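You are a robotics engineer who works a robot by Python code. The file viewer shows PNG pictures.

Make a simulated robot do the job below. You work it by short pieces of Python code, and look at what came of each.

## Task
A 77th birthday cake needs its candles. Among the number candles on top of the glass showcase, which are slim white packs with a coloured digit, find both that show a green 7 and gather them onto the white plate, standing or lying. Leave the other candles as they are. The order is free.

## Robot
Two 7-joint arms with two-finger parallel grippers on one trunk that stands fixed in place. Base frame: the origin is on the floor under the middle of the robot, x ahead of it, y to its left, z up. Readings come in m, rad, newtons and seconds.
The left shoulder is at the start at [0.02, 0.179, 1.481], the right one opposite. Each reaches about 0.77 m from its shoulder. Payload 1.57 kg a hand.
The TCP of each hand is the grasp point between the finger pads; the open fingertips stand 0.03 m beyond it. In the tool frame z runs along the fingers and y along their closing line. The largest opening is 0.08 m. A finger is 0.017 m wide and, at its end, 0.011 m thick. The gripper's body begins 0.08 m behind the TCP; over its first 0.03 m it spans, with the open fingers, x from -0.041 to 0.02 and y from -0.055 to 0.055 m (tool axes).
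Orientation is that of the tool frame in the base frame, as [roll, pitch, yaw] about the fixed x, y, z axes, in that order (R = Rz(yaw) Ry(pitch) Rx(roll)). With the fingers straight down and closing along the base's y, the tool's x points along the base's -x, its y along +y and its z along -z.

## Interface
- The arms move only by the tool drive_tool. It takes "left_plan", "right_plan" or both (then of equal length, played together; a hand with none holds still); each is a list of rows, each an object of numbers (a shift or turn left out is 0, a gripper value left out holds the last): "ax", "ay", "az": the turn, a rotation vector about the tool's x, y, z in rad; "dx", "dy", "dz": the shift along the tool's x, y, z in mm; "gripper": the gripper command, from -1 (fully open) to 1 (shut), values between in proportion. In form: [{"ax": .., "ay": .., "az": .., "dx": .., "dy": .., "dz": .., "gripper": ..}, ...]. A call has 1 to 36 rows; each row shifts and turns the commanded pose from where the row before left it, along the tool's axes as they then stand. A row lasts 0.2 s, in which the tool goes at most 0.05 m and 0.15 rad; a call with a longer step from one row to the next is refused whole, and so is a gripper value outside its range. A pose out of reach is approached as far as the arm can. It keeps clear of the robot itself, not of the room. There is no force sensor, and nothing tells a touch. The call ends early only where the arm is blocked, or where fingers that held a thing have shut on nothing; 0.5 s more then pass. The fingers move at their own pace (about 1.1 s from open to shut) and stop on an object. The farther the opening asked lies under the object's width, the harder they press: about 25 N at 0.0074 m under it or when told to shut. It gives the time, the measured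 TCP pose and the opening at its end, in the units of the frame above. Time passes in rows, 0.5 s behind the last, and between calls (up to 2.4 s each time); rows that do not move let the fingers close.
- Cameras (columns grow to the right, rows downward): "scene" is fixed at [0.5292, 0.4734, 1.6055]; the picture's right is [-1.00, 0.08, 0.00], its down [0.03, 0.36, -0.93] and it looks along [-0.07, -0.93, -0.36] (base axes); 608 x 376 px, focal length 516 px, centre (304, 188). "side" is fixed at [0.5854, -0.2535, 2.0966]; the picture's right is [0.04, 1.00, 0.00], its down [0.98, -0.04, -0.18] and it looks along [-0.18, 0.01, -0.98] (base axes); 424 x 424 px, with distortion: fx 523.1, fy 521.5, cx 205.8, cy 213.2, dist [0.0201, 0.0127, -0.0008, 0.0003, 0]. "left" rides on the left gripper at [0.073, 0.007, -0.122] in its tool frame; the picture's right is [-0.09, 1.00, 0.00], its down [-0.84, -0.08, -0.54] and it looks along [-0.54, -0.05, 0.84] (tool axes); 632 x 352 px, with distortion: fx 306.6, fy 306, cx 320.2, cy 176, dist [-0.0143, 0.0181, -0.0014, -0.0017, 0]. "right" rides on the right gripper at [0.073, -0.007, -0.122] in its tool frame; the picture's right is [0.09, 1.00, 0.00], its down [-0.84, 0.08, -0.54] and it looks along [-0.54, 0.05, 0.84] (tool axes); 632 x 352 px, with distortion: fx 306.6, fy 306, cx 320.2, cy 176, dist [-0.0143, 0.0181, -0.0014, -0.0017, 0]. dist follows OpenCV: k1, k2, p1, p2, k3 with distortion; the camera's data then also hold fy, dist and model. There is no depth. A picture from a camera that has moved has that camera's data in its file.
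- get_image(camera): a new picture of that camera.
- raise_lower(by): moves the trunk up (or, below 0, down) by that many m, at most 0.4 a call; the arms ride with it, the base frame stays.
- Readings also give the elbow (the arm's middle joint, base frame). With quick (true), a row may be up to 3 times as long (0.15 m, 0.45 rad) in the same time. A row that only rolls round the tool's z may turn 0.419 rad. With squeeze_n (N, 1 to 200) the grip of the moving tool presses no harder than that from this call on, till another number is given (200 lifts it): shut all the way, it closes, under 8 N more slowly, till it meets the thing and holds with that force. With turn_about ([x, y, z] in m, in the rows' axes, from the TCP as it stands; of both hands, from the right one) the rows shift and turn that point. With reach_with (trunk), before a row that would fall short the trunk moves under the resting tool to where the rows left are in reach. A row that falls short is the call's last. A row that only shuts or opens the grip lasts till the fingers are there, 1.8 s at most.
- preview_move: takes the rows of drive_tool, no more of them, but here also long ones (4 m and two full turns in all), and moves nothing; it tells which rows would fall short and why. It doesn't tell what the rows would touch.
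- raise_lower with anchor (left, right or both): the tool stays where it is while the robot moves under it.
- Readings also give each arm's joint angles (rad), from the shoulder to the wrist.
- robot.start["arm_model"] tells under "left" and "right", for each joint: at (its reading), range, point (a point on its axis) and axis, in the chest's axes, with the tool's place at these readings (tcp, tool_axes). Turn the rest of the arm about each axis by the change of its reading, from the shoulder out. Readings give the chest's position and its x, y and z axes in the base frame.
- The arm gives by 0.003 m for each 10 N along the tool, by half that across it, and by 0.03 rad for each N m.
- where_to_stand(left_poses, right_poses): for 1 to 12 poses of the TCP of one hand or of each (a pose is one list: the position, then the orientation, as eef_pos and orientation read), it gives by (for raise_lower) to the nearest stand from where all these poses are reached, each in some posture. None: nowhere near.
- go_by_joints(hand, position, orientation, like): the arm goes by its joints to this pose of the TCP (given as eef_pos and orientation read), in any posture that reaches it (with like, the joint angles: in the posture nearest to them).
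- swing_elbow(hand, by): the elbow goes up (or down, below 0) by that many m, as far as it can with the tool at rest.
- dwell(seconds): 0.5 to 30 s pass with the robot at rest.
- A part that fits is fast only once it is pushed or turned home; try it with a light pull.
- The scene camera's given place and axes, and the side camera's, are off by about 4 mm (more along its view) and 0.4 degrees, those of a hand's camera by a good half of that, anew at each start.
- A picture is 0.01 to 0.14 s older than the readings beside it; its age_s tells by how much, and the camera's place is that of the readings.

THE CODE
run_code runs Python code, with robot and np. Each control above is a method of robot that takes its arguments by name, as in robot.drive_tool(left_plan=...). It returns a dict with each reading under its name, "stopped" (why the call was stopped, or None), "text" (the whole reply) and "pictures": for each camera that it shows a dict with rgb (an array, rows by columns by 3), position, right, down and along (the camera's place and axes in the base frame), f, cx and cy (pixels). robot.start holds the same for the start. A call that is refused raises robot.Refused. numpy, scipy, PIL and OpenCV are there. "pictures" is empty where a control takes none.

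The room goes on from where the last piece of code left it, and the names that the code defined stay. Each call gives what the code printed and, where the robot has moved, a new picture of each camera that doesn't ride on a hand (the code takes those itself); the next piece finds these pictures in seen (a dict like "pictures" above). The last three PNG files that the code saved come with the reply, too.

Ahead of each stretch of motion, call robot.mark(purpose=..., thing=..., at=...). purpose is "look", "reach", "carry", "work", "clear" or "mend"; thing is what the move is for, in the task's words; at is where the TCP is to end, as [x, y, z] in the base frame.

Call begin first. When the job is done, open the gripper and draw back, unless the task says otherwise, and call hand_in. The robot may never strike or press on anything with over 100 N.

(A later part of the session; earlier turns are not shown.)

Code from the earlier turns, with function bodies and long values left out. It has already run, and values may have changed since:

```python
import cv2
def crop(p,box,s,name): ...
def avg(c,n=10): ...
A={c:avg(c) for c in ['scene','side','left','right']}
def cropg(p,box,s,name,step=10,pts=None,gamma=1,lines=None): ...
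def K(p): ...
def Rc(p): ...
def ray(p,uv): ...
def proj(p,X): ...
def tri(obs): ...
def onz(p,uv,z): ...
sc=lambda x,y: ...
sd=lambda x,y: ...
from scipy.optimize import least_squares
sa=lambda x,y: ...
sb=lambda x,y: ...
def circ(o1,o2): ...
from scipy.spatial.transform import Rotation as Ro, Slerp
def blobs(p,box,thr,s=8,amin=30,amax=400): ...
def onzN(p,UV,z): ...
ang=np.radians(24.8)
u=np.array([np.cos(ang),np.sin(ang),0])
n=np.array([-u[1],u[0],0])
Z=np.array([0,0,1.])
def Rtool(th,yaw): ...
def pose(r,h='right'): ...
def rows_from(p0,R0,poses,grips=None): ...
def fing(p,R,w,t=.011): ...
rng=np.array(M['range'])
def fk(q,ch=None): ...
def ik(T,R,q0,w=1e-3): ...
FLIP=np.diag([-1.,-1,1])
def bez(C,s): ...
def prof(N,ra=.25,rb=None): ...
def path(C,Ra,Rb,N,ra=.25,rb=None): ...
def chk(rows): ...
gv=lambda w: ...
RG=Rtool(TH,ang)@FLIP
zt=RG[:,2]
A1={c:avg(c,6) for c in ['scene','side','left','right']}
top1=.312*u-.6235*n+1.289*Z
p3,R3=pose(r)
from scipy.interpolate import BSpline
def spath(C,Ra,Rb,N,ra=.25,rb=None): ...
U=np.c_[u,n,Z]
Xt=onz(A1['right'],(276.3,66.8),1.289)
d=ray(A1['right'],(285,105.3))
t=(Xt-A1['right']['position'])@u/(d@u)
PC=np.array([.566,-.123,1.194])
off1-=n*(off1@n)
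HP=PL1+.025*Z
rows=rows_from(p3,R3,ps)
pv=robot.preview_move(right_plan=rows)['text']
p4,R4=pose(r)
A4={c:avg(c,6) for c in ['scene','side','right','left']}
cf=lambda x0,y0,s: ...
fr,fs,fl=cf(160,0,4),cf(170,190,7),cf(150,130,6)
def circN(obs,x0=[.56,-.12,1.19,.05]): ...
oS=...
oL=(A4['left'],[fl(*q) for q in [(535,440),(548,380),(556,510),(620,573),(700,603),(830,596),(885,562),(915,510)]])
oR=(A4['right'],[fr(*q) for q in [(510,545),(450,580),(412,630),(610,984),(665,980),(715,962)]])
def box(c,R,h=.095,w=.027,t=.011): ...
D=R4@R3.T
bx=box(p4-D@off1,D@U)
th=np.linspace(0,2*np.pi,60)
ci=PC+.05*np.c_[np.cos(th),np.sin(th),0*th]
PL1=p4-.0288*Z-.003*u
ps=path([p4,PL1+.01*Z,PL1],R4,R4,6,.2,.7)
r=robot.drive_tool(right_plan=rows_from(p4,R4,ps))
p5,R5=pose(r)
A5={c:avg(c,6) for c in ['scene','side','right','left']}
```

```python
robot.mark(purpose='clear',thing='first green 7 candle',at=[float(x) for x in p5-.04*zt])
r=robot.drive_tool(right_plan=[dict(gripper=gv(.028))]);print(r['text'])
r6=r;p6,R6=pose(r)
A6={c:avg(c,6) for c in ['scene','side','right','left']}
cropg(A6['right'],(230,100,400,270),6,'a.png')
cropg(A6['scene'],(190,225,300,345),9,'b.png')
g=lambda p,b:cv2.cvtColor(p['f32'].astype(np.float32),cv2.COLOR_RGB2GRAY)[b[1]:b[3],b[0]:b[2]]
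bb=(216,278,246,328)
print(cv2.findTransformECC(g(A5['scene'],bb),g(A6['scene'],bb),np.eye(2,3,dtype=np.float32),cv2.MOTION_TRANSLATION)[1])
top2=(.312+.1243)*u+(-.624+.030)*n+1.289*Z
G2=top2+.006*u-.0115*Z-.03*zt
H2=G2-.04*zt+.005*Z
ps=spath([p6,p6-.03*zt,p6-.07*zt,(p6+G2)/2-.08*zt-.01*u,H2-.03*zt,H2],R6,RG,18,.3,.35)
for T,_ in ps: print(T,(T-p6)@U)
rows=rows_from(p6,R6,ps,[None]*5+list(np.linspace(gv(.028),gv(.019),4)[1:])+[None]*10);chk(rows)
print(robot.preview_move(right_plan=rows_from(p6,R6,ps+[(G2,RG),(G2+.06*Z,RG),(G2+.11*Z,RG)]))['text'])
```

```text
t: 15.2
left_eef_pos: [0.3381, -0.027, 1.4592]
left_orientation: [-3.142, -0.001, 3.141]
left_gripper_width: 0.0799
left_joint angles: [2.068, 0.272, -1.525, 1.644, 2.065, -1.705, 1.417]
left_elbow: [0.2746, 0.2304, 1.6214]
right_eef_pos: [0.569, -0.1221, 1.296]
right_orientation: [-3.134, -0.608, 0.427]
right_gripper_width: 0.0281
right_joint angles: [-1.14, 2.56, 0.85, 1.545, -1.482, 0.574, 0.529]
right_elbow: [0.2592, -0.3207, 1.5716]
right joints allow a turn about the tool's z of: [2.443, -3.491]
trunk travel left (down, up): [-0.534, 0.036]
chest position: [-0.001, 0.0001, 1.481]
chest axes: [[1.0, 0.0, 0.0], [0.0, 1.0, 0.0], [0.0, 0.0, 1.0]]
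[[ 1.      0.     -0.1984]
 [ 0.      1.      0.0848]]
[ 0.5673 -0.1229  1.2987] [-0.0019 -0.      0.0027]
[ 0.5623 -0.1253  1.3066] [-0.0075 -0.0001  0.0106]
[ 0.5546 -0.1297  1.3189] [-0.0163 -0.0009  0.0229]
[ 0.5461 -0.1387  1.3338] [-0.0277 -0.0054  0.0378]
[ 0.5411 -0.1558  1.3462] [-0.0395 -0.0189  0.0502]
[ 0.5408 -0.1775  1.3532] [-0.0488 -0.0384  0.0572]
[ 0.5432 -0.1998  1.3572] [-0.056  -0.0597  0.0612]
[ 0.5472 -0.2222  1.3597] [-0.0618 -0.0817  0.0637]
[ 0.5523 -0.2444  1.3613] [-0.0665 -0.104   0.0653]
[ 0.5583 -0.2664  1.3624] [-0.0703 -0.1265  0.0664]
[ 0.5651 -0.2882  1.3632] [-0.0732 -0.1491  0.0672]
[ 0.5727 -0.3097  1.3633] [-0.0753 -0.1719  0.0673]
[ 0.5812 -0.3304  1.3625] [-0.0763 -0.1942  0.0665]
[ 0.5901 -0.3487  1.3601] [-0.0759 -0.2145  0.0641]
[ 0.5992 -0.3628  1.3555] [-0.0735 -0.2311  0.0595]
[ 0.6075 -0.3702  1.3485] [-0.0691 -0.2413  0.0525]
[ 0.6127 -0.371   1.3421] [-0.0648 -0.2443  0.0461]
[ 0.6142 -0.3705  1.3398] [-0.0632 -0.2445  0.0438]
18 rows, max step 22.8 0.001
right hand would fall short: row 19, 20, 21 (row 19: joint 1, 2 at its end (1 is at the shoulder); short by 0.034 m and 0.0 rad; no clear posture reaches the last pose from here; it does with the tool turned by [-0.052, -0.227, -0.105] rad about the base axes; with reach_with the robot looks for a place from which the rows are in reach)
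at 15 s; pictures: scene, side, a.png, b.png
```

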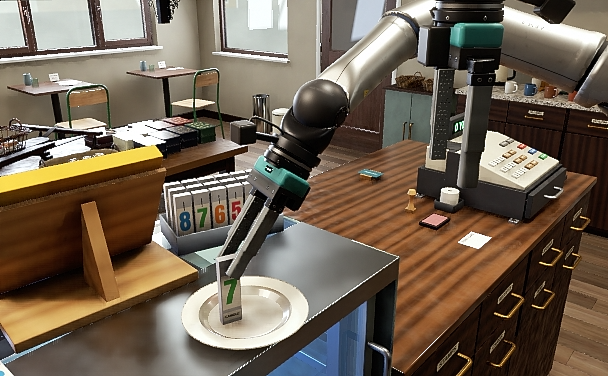

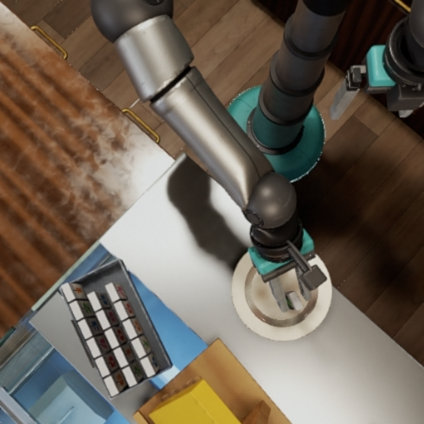

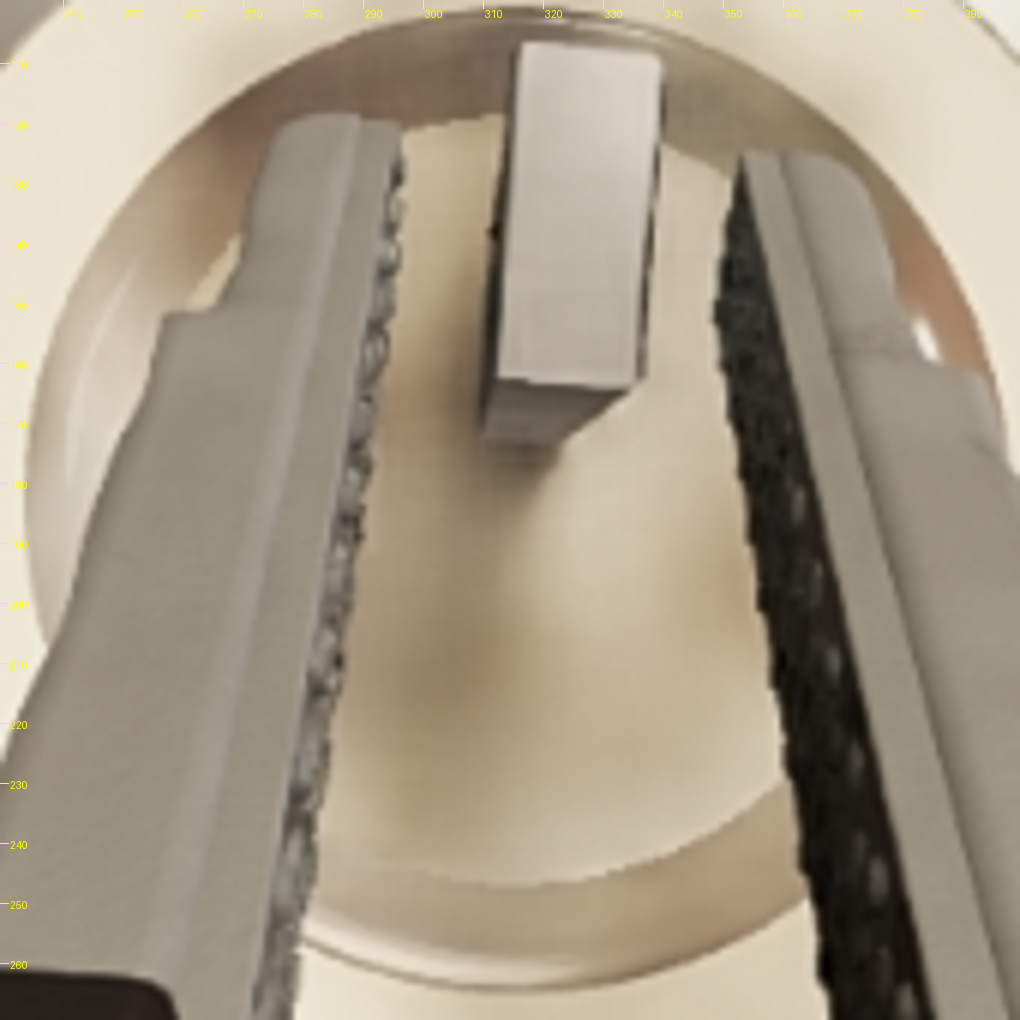

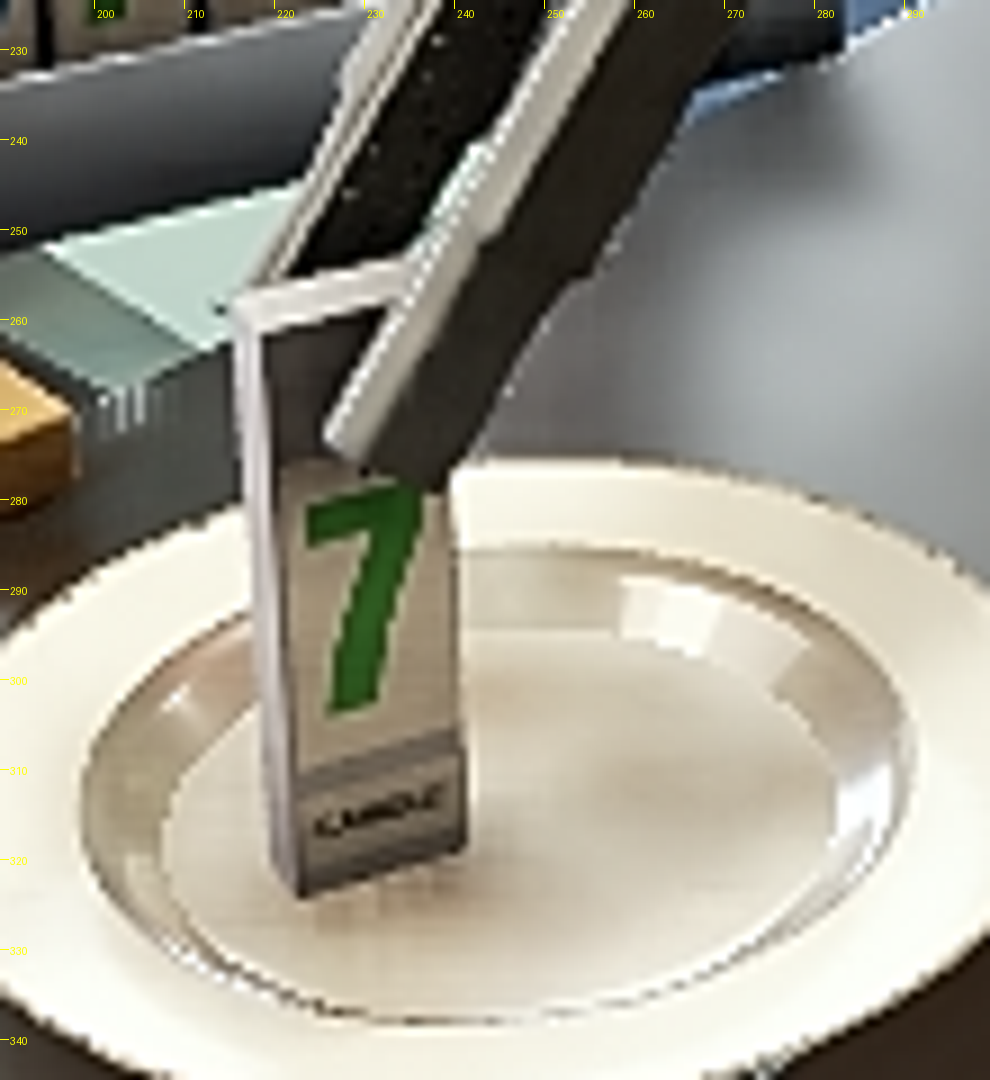

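```python
q6=np.array(r6['right_joint angles'])
def grasp2(t,top=None):
    top=top2 if top is None else top
    th=np.radians(t);R=Rtool(th,ang)@FLIP
    L=(26.5-17*np.cos(th))/np.sin(th);a=-13
    return top+(a+L*np.sin(th)+8.5*np.cos(th))/1000*u+(-L*np.cos(th)+8.5*np.sin(th))/1000*Z-.03*R[:,2],R,L
for t in (35,37,39,41,43,45,48):
    G,R,L=grasp2(t);out=[]
    for dz in (0,-.03,-.06,-.09,-.12):
        q,e=ik(G-dz*Z,R,np.array([-1.1,2.4,.5,.7,-.3,.8,-.9]));q_,e_=ik(G+(.055-dz)*Z,R,q)
        out.append((dz,round(e*1000,1),round(e_*1000,1),[float(x) for x in q[[0,1,3]].round(2)]))
    print(t,'L',round(L,1),'depth',round(L*np.cos(np.radians(t)),1));[print('    ',*o) for o in out]
    z_=R[:,2];H=G-.04*z_+.005*Z
    ps=spath([p6,p6-.03*zt,p6-.07*zt,(p6+G)/2-.08*zt-.01*u,H-.03*z_,H],R6,R,18,.3,.35)
    print(robot.preview_move(right_plan=rows_from(p6,R6,ps+[((G+H)/2,R),(G,R),(G+.055*Z,R)]))['text'])
```

```text
35 L 21.9 depth 18.0
     0 17.0 7.9 [-1.15, 2.57, 0.85]
     -0.03 11.0 6.4 [-1.15, 2.57, 0.75]
     -0.06 7.5 7.1 [-1.15, 2.57, 0.65]
     -0.09 6.4 9.9 [-1.15, 2.57, 0.57]
     -0.12 7.5 14.4 [-1.15, 2.57, 0.49]
right hand would fall short: row 19, 20, 21 (row 19: joint 1, 2 at its end (1 is at the shoulder); short by 0.012 m and 0.0 rad; another posture of the arm reaches the last pose; with reach_with the robot looks for a place from which the rows are in reach)
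37 L 21.5 depth 17.1
     0 14.3 4.6 [-1.15, 2.57, 0.85]
     -0.03 7.9 2.9 [-1.15, 2.57, 0.75]
     -0.06 4.2 3.5 [-1.15, 2.57, 0.65]
     -0.09 2.9 6.1 [-1.15, 2.57, 0.56]
     -0.12 3.8 10.5 [-1.15, 2.57, 0.48]
right hand would fall short: row 19, 20, 21 (row 19: joint 1, 2 at its end (1 is at the shoulder); short by 0.006 m and 0.0 rad; another posture of the arm reaches the last pose; with reach_with the robot looks for a place from which the rows are in reach)
39 L 21.1 depth 16.4
     0 11.8 1.6 [-1.15, 2.57, 0.86]
     -0.03 5.1 0.0 [-1.15, 2.57, 0.76]
     -0.06 1.1 0.0 [-1.15, 2.57, 0.66]
     -0.09 0.0 2.5 [-1.15, 2.55, 0.58]
     -0.12 0.3 6.8 [-1.15, 2.57, 0.48]
right hand would fall short: row 20, 21 (row 20: joint 1, 2 at its end (1 is at the shoulder); short by 0.022 m and 0.0 rad; another posture of the arm reaches the last pose; with reach_with the robot looks for a place from which the rows are in reach)
41 L 20.8 depth 15.7
     0 9.6 0.0 [-1.15, 2.57, 0.87]
     -0.03 2.5 0.0 [-1.15, 2.57, 0.76]
     -0.06 0.0 0.0 [-1.15, 2.51, 0.7]
     -0.09 0.0 0.0 [-1.13, 2.5, 0.65]
     -0.12 0.0 3.1 [-1.11, 2.53, 0.57]
right hand would fall short: row 20, 21 (row 20: joint 1, 2 at its end (1 is at the shoulder); short by 0.017 m and 0.0 rad; another posture of the arm reaches the last pose; with reach_with the robot looks for a place from which the rows are in reach)
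43 L 20.6 depth 15.1
     0 7.7 0.0 [-1.15, 2.57, 0.88]
     -0.03 0.2 0.0 [-1.15, 2.57, 0.77]
     -0.06 0.0 0.0 [-1.15, 2.46, 0.75]
     -0.09 0.0 0.0 [-1.11, 2.47, 0.72]
     -0.12 0.0 0.1 [-1.08, 2.5, 0.65]
right hand would fall short: row 20 (row 20: joint 1, 2 at its end (1 is at the shoulder); short by 0.012 m and 0.0 rad; another posture of the arm reaches the last pose; with reach_with the robot looks for a place from which the rows are in reach)
45 L 20.5 depth 14.5
     0 6.1 0.0 [-1.15, 2.57, 0.89]
     -0.03 0.1 0.0 [-1.15, 2.5, 0.81]
     -0.06 0.0 0.0 [-1.15, 2.42, 0.8]
     -0.09 0.0 0.0 [-1.1, 2.44, 0.77]
     -0.12 0.0 0.0 [-1.06, 2.46, 0.72]
right hand would fall short: row 20 (row 20: joint 1, 2 at its end (1 is at the shoulder); short by 0.009 m and 0.0 rad; another posture of the arm reaches the last pose; with reach_with the robot looks for a place from which the rows are in reach)
48 L 20.4 depth 13.6
     0 4.3 0.0 [-1.15, 2.57, 0.91]
     -0.03 0.0 0.0 [-1.15, 2.44, 0.87]
     -0.06 0.0 0.0 [-1.14, 2.37, 0.87]
     -0.09 0.0 0.0 [-1.08, 2.39, 0.84]
     -0.12 0.0 0.0 [-1.04, 2.42, 0.8]
right hand would fall short: row 20 (row 20: joint 1, 2 at its end (1 is at the shoulder); short by 0.006 m and 0.0 rad; another posture of the arm reaches the last pose; with reach_with the robot looks for a place from which the rows are in reach)
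at 15 s; pictures: scene, side
```

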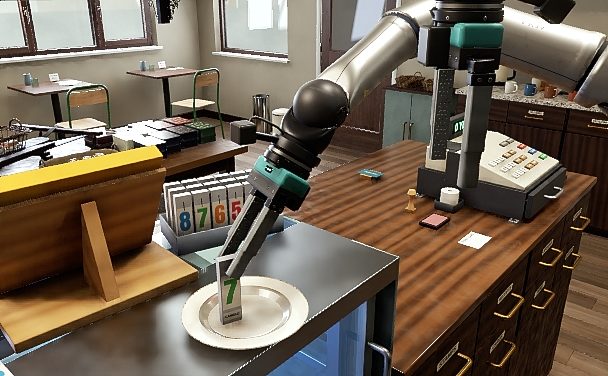

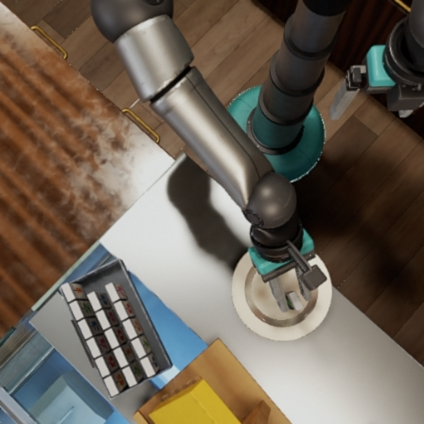

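```python
from scipy.optimize import minimize
def margin(T,R,q0):
    def ce(x):
        p,Q,_=fk(x[:7]);return np.r_[p-T,.2*Ro.from_matrix(Q@R.T).as_rotvec()]
    q,_=ik(T,R,q0)
    s=minimize(lambda x:-x[7],np.r_[q,0],method='SLSQP',constraints=[dict(type='eq',fun=ce),dict(type='ineq',fun=lambda x:np.r_[x[:7]-rng[:,0]-x[7],rng[:,1]-x[:7]-x[7]])])
    return round(float(s.x[7]),3)
PC=np.array([.564,-.126,1.1955])
for t in (42,44,46):
    G,R,L=grasp2(t);PL2=PC-.019*u+.095*Z+(G-top2)
    for dz in (-.06,-.08,-.10):
        print(t,dz,[margin(T-dz*Z,R,q) for T,q in ((G,np.array([-1.1,2.4,.5,.7,-.3,.8,-.9])),(G+.06*Z,np.array([-1.1,2.4,.5,.7,-.3,.8,-.9])),(PL2+.05*Z,q6),(PL2,q6))])
```

```text
42 -0.06 [0.028, 0.055, 0.231, 0.203]
42 -0.08 [0.045, 0.046, 0.235, 0.217]
42 -0.1 [0.054, 0.018, 0.236, 0.227]
44 -0.06 [0.048, 0.084, 0.245, 0.214]
44 -0.08 [0.067, 0.08, 0.251, 0.229]
44 -0.1 [0.079, 0.066, 0.253, 0.241]
46 -0.06 [0.066, 0.109, 0.258, 0.225]
46 -0.08 [0.087, 0.109, 0.265, 0.241]
46 -0.1 [0.101, 0.101, 0.268, 0.253]
at 15 s; pictures: none, as the robot has not moved
```

```python
G2,RG2,L=grasp2(44);z2=RG2[:,2];H2=G2-.035*z2+.012*Z
ps=spath([p6,p6-.03*zt,p6-.07*zt,(p6+G2)/2-.08*zt-.01*u,H2-.03*z2,H2],R6,RG2,17,.3,.35)
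rows=rows_from(p6,R6,ps,[None]*6+[gv(.019)]+[None]*10);chk(rows)
pv=robot.preview_move(right_plan=rows)['text'];print(pv);assert 'every row' in pv
robot.mark(purpose='reach',thing='green 7 candle in the front row',at=[float(x) for x in G2])
r=robot.drive_tool(right_plan=rows);print(r['text']);print(H2)
assert r['stopped'] is None
A7a={c:avg(c,4) for c in ['right']}
r=robot.raise_lower(by=-.08,anchor='right');print(r['text'])
r7=r;p7,R7=pose(r)
A7={c:avg(c,6) for c in ['scene','side','right']}
F=fing(p7,R7,r['right_gripper_width'])
cropg(A7['right'],(200,0,480,200),5,'a.png',lines=[proj(A7['right'],l) for l in F+box(top2,U)[:1]])
cropg(A7['scene'],(160,140,260,240),10,'b.png',lines=[proj(A7['scene'],l) for l in F+box(top2,U)[:1]])
```

```text
17 rows, max step 24.2 0.012
every row is in reach
t: 19.1
left_eef_pos: [0.338, -0.027, 1.4593]
left_orientation: [-3.142, -0.001, 3.141]
left_gripper_width: 0.0799
left_joint angles: [2.068, 0.272, -1.524, 1.642, 2.066, -1.707, 1.415]
left_elbow: [0.2718, 0.229, 1.6184]
right_eef_pos: [0.6135, -0.3725, 1.3419]
right_orientation: [3.136, -0.772, 0.44]
right_gripper_width: 0.0194
right_joint angles: [-1.161, 2.306, 0.7, 0.927, -0.422, 0.71, -0.869]
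right_elbow: [0.218, -0.3828, 1.5429]
right joints allow a turn about the tool's z of: [4.189, -2.094]
trunk travel left (down, up): [-0.534, 0.036]
chest position: [-0.0002, -0.0004, 1.4818]
chest axes: [[1.0, 0.0, 0.0001], [0.0, 1.0, 0.0], [-0.0001, 0.0, 1.0]]
[ 0.6109 -0.3721  1.3389]
t: 20.9
left_eef_pos: [0.3388, -0.0265, 1.3795]
left_orientation: [-3.142, -0.001, 3.141]
left_gripper_width: 0.0799
left_joint angles: [2.068, 0.272, -1.522, 1.642, 2.065, -1.709, 1.417]
left_elbow: [0.271, 0.2298, 1.5399]
right_eef_pos: [0.6137, -0.3723, 1.3418]
right_orientation: [3.135, -0.773, 0.442]
right_gripper_width: 0.0194
right_joint angles: [-1.014, 2.358, 0.663, 0.845, -0.443, 0.874, -0.791]
right_elbow: [0.2166, -0.3742, 1.4968]
trunk travel left (down, up): [-0.454, 0.116]
chest position: [0.0003, 0.0011, 1.4013]
chest axes: [[1.0, 0.0, 0.0], [0.0, 1.0, 0.0], [0.0, 0.0, 1.0]]
at 21 s; pictures: scene, side, a.png, b.png
```

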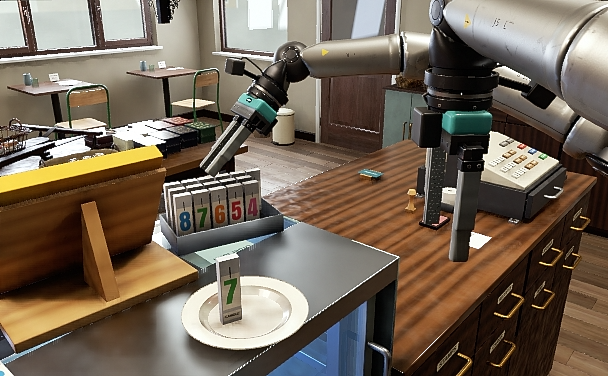

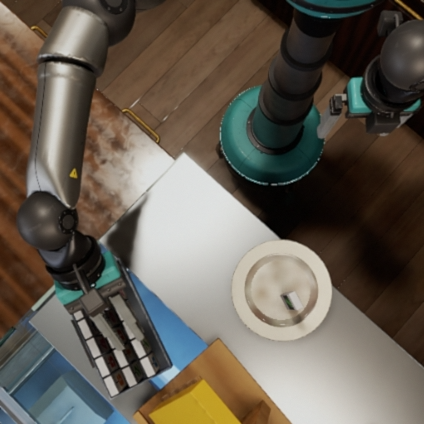

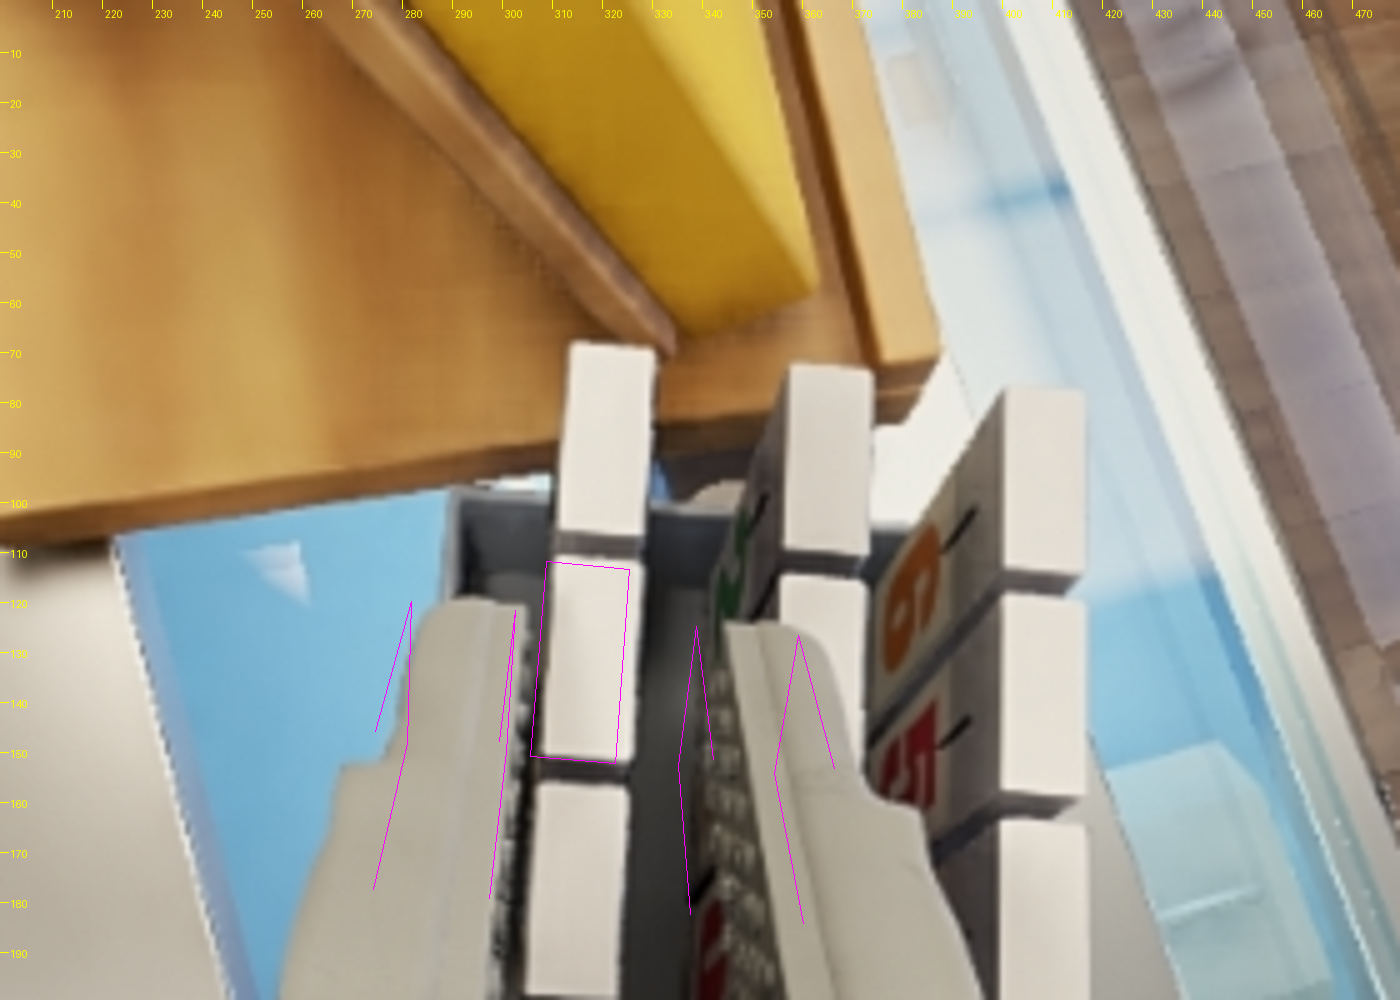

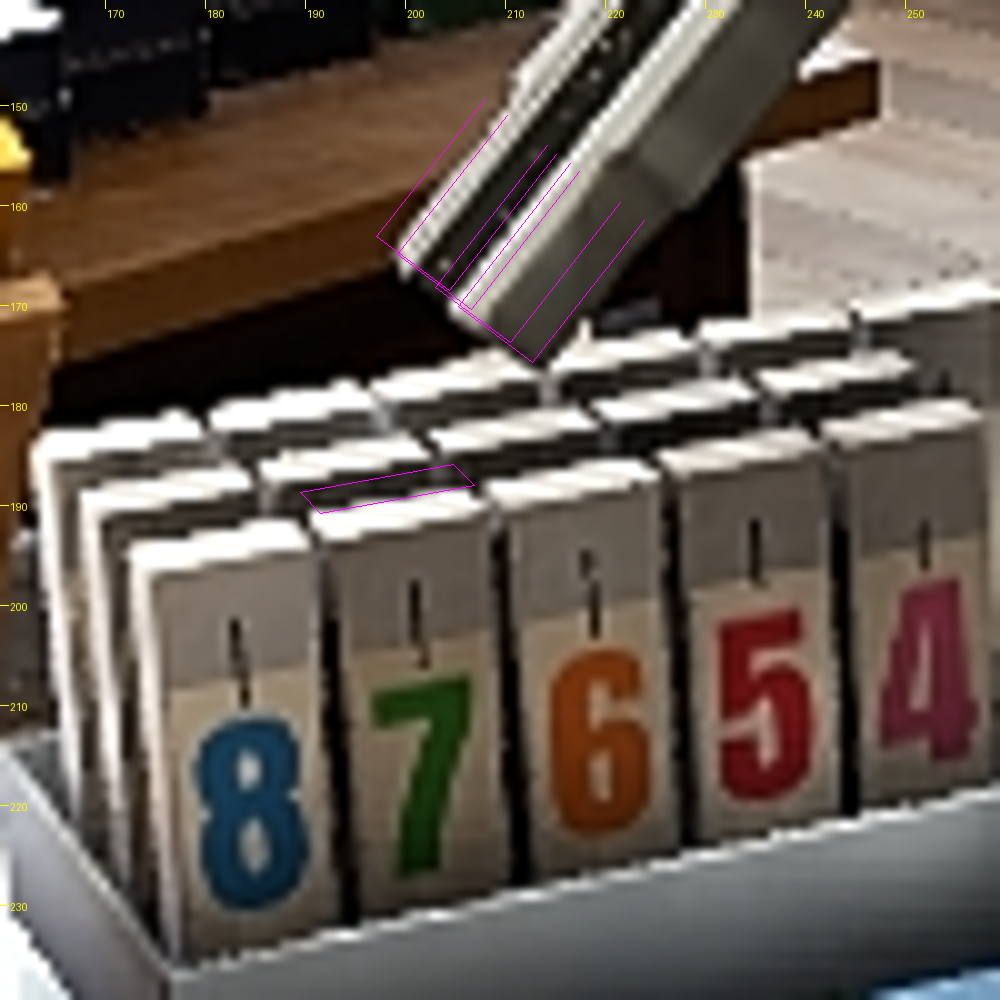

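```python
top2=.4365*u-.594*n+1.288*Z
G2,RG2,L=grasp2(44);G2=G2-.0004*n
ps=path([p7,G2-.02*z2+.004*Z,G2],R7,RG2,6,.3,.6)
rows=rows_from(p7,R7,ps);chk(rows)
PL2=PC-.019*u+.095*Z+(G2-top2)
pv=robot.preview_move(right_plan=rows_from(p7,R7,ps+[(G2+.05*Z,RG2),(G2+.08*Z+.03*n,RG2),(PL2+.05*Z,RG2),(PL2,RG2)]))['text'];print(pv);assert 'every row' in pv
r=robot.drive_tool(right_plan=rows);print(r['text']);print(G2)
r8=r;p8,R8=pose(r)
A8={c:avg(c,6) for c in ['scene','side','right']}
F=fing(p8,R8,r['right_gripper_width'])
cropg(A8['right'],(240,40,410,220),6,'a.png',lines=[proj(A8['right'],l) for l in F+box(top2,U)[:1]])
cropg(A8['scene'],(170,160,240,230),14,'b.png')
```

```text
6 rows, max step 11.5 0.002
every row is in reach
t: 22.4
left_eef_pos: [0.339, -0.0262, 1.3791]
left_orientation: [-3.142, -0.001, 3.141]
left_gripper_width: 0.0799
left_joint angles: [2.066, 0.274, -1.524, 1.644, 2.065, -1.709, 1.417]
left_elbow: [0.2763, 0.2297, 1.5354]
right_eef_pos: [0.6344, -0.3614, 1.2999]
right_orientation: [-3.141, -0.765, 0.428]
right_gripper_width: 0.0194
right_joint angles: [-1.164, 2.421, 0.705, 0.749, -0.389, 0.831, -0.831]
right_elbow: [0.2424, -0.3562, 1.4734]
right joints allow a turn about the tool's z of: [4.014, -2.094]
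trunk travel left (down, up): [-0.454, 0.116]
chest position: [0.0005, 0.0012, 1.4013]
chest axes: [[1.0, 0.0, -0.0001], [0.0, 1.0, -0.0001], [0.0001, 0.0001, 1.0]]
[ 0.6334 -0.3621  1.3007]
at 22 s; pictures: scene, side, a.png, b.png
```

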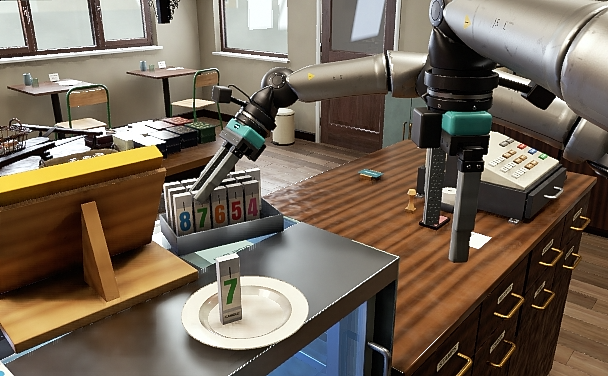

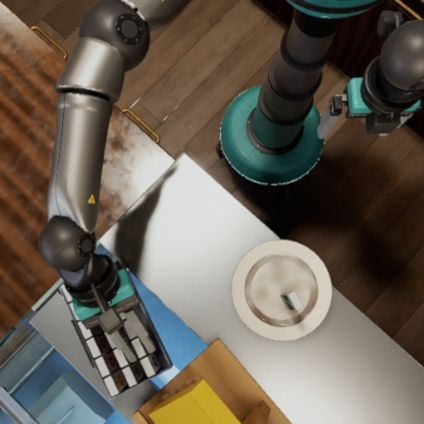

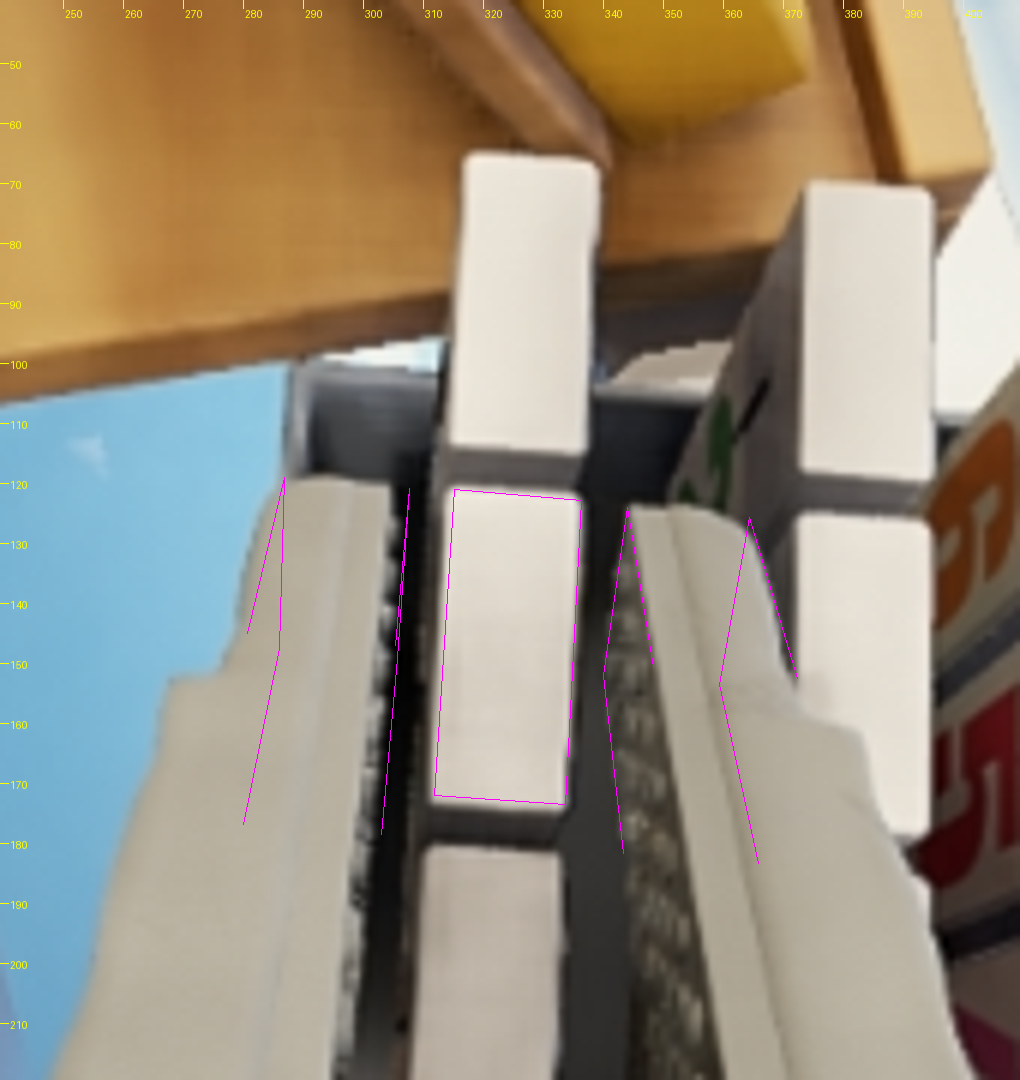

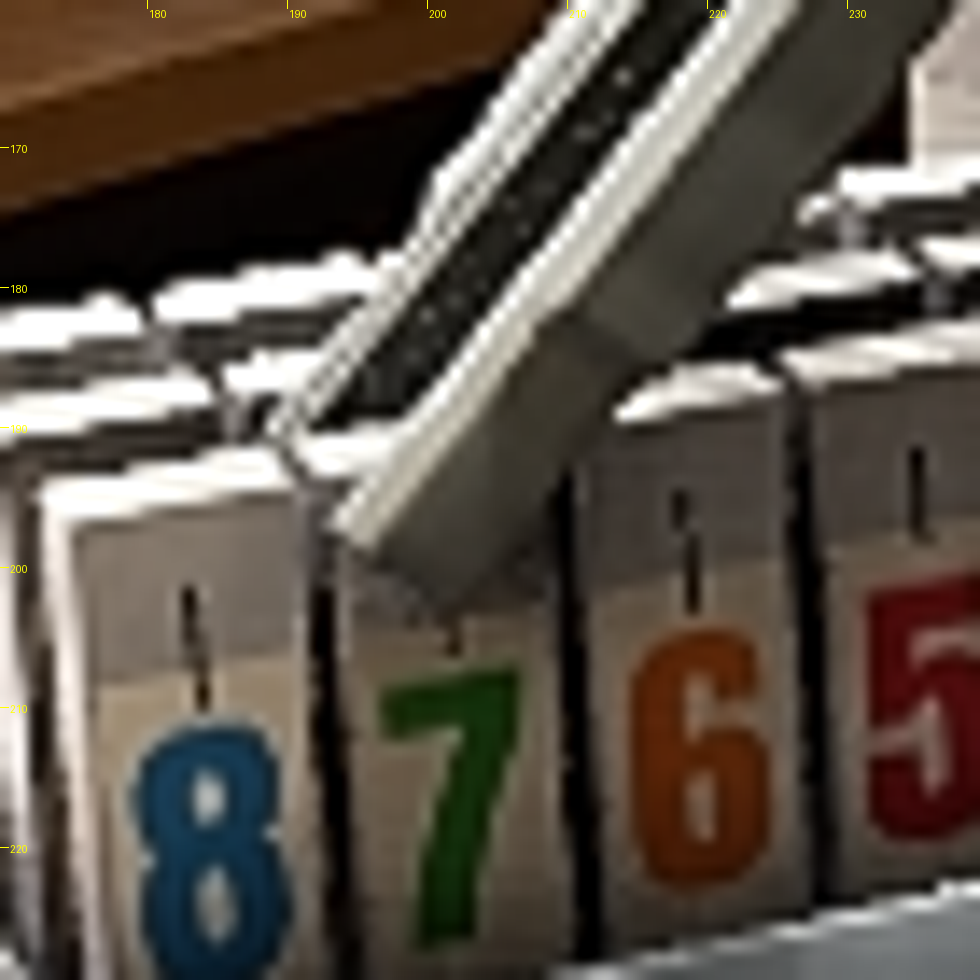

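```python
r=robot.drive_tool(right_plan=[dict(gripper=1)],squeeze_n=15);print(r['text'])
r9=r;p9,R9=pose(r)
A9={c:avg(c,6) for c in ['scene','right']}
cropg(A9['right'],(240,40,410,220),6,'a.png')
cropg(A9['scene'],(170,160,240,230),14,'b.png')
off2=p9-top2;off2-=n*(off2@n)
c1=p5-off1;print('first pack top',c1,(c1-PC)@U)
PL2=c1-.041*u+off2;PL2[2]=p9[2]+.001
HP2=PL2+.022*Z
ps=spath([p9,p9+.03*Z,p9+.06*Z,p9+.068*Z+.035*n,p9+.068*Z+.075*n-.012*u,(p9+PL2)/2+.066*Z-.03*u+.02*n,PL2+.062*Z-.008*u,HP2-.002*u],R9,R9,18,.35,.35)
for T,_ in ps: print((T-p9)@U,(T-off2-c1)@U)
print('book corners',(np.array([[.682,-.259,1.38],[.696,-.276,1.39]])-top2)@U)
print('stand corner',(tri([(A['scene'],(165,167)),(A['side'],(200,375.5))])[0]+.004*u-top2)@U)
rows=rows_from(p9,R9,ps);chk(rows)
print(robot.preview_move(right_plan=rows_from(p9,R9,ps+[(PL2,R9)]))['text'])
```

```text
t: 23.2
left_eef_pos: [0.3389, -0.0263, 1.3791]
left_orientation: [-3.142, -0.001, 3.141]
left_gripper_width: 0.0799
left_joint angles: [2.066, 0.272, -1.524, 1.644, 2.065, -1.709, 1.417]
left_elbow: [0.2763, 0.2297, 1.5354]
right_eef_pos: [0.6337, -0.3618, 1.2996]
right_orientation: [-3.141, -0.765, 0.428]
right_gripper_width: 0.0115
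right_joint angles: [-1.161, 2.417, 0.705, 0.754, -0.391, 0.831, -0.831]
right_elbow: [0.2398, -0.3621, 1.4742]
right joints allow a turn about the tool's z of: [4.014, -2.094]
trunk travel left (down, up): [-0.454, 0.116]
chest position: [0.0003, 0.0011, 1.4013]
chest axes: [[1.0, 0.0, 0.0], [0.0, 1.0, 0.0], [0.0, 0.0, 1.0]]
first pack top [ 0.5824 -0.1165  1.2898] [0.0207 0.0009 0.0943]
[0.    0.    0.003] [-0.0434 -0.2442  0.0012]
[0.     0.     0.0118] [-0.0434 -0.2442  0.01  ]
[0.     0.0002 0.0258] [-0.0434 -0.244   0.024 ]
[0.     0.002  0.0441] [-0.0434 -0.2422  0.0423]
[-0.0001  0.014   0.0611] [-0.0434 -0.2302  0.0593]
[-0.0021  0.0365  0.0667] [-0.0455 -0.2077  0.0649]
[-0.0075  0.0599  0.0679] [-0.0508 -0.1843  0.0661]
[-0.0138  0.0831  0.0677] [-0.0571 -0.1611  0.0659]
[-0.0188  0.1066  0.0672] [-0.0622 -0.1376  0.0654]
[-0.021   0.1305  0.0666] [-0.0643 -0.1137  0.0648]
[-0.0204  0.1545  0.0659] [-0.0637 -0.0897  0.0641]
[-0.0177  0.1783  0.0649] [-0.0611 -0.0659  0.0631]
[-0.0138  0.2013  0.0622] [-0.0572 -0.0429  0.0604]
[-0.0093  0.2214  0.0562] [-0.0526 -0.0227  0.0544]
[-0.0049  0.2359  0.0461] [-0.0482 -0.0082  0.0443]
[-0.0017  0.2426  0.0343] [-0.0451 -0.0016  0.0325]
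[-0.0001  0.2441  0.0259] [-0.0435 -0.0001  0.0241]
[0.0004 0.2442 0.023 ] [-0.043   0.      0.0212]
book corners [[0.074  0.0728 0.092 ]
 [0.0795 0.0515 0.102 ]]
stand corner [0.0714 0.0695 0.0711]
18 rows, max step 24.0 0.0
every row is in reach
at 23 s; pictures: scene, side, a.png, b.png
```

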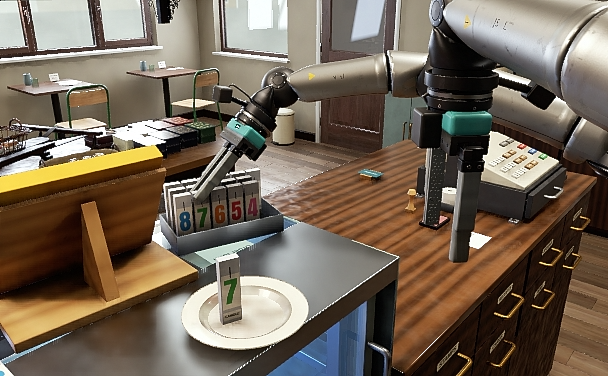

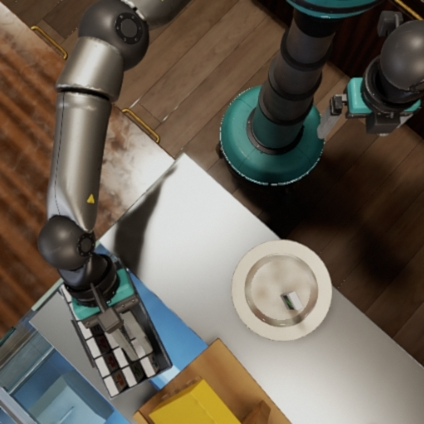

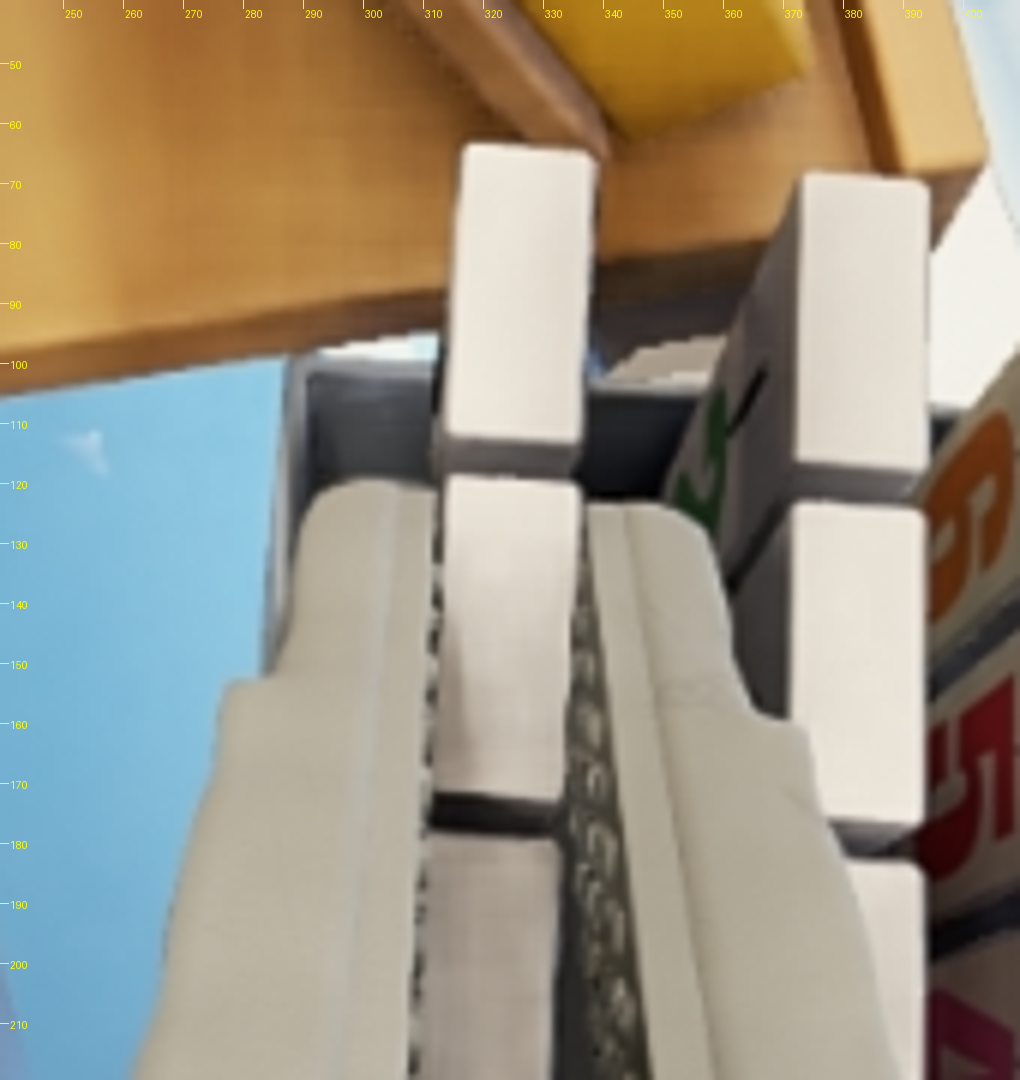

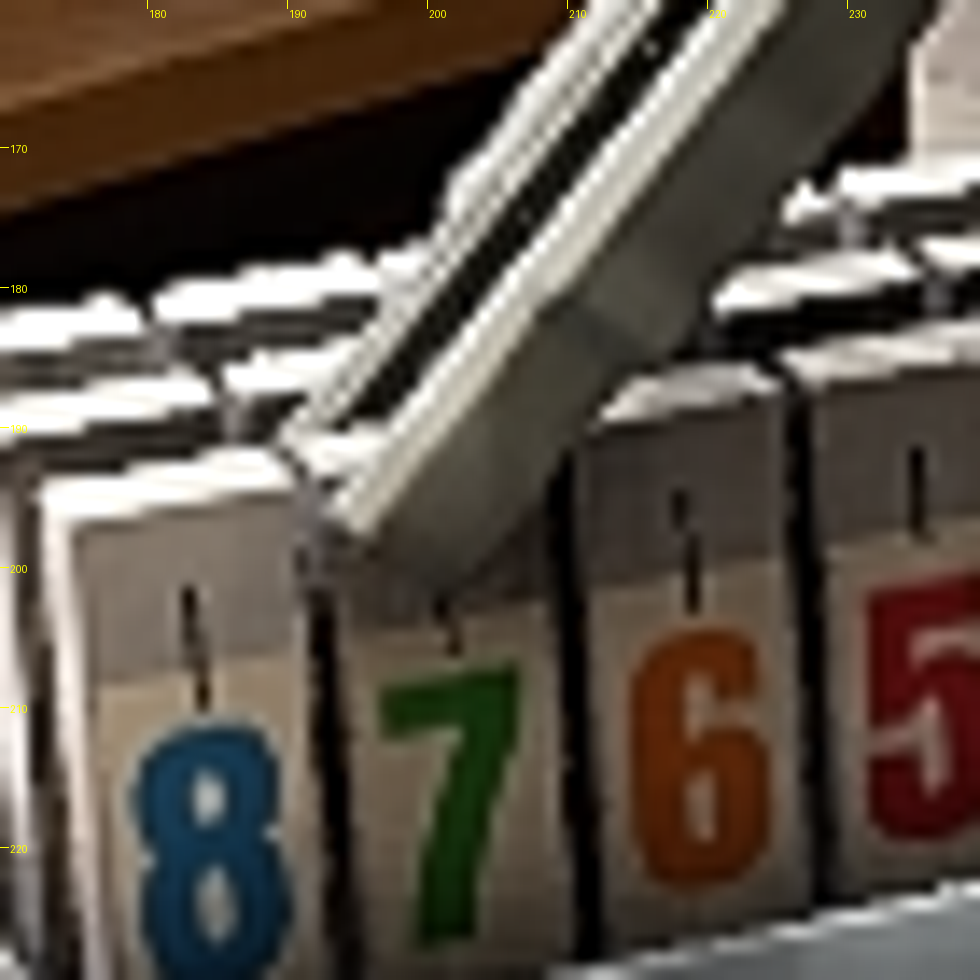

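```python
robot.mark(purpose='carry',thing='second green 7 candle onto the white plate',at=[float(x) for x in PL2])
ps=path([p9,p9+.052*Z],R9,R9,5,.6,.25)
r=robot.drive_tool(right_plan=rows_from(p9,R9,ps));print(r['text'])
r10=r;p10,R10=pose(r);print((p10-p9)@U)
A10={c:avg(c,6) for c in ['scene','right']}
cropg(A10['right'],(240,40,410,220),6,'a.png')
cropg(A10['scene'],(160,140,260,245),10,'b.png')
```

```text
t: 24.6
left_eef_pos: [0.3388, -0.0265, 1.3791]
left_orientation: [-3.142, -0.001, 3.141]
left_gripper_width: 0.0799
left_joint angles: [2.066, 0.272, -1.524, 1.644, 2.065, -1.709, 1.417]
left_elbow: [0.2763, 0.2297, 1.5354]
right_eef_pos: [0.6328, -0.3634, 1.3542]
right_orientation: [-3.141, -0.765, 0.428]
right_gripper_width: 0.0112
right_joint angles: [-1.096, 2.468, 0.695, 0.639, -0.387, 0.969, -0.801]
right_elbow: [0.2416, -0.3465, 1.4901]
right joints allow a turn about the tool's z of: [3.84, -2.269]
trunk travel left (down, up): [-0.454, 0.116]
chest position: [0.0002, 0.001, 1.4013]
chest axes: [[1.0, 0.0, 0.0], [0.0, 1.0, 0.0001], [0.0, -0.0001, 1.0]]
[-0.0015 -0.0011  0.0546]
at 25 s; pictures: scene, side, a.png, b.png
```

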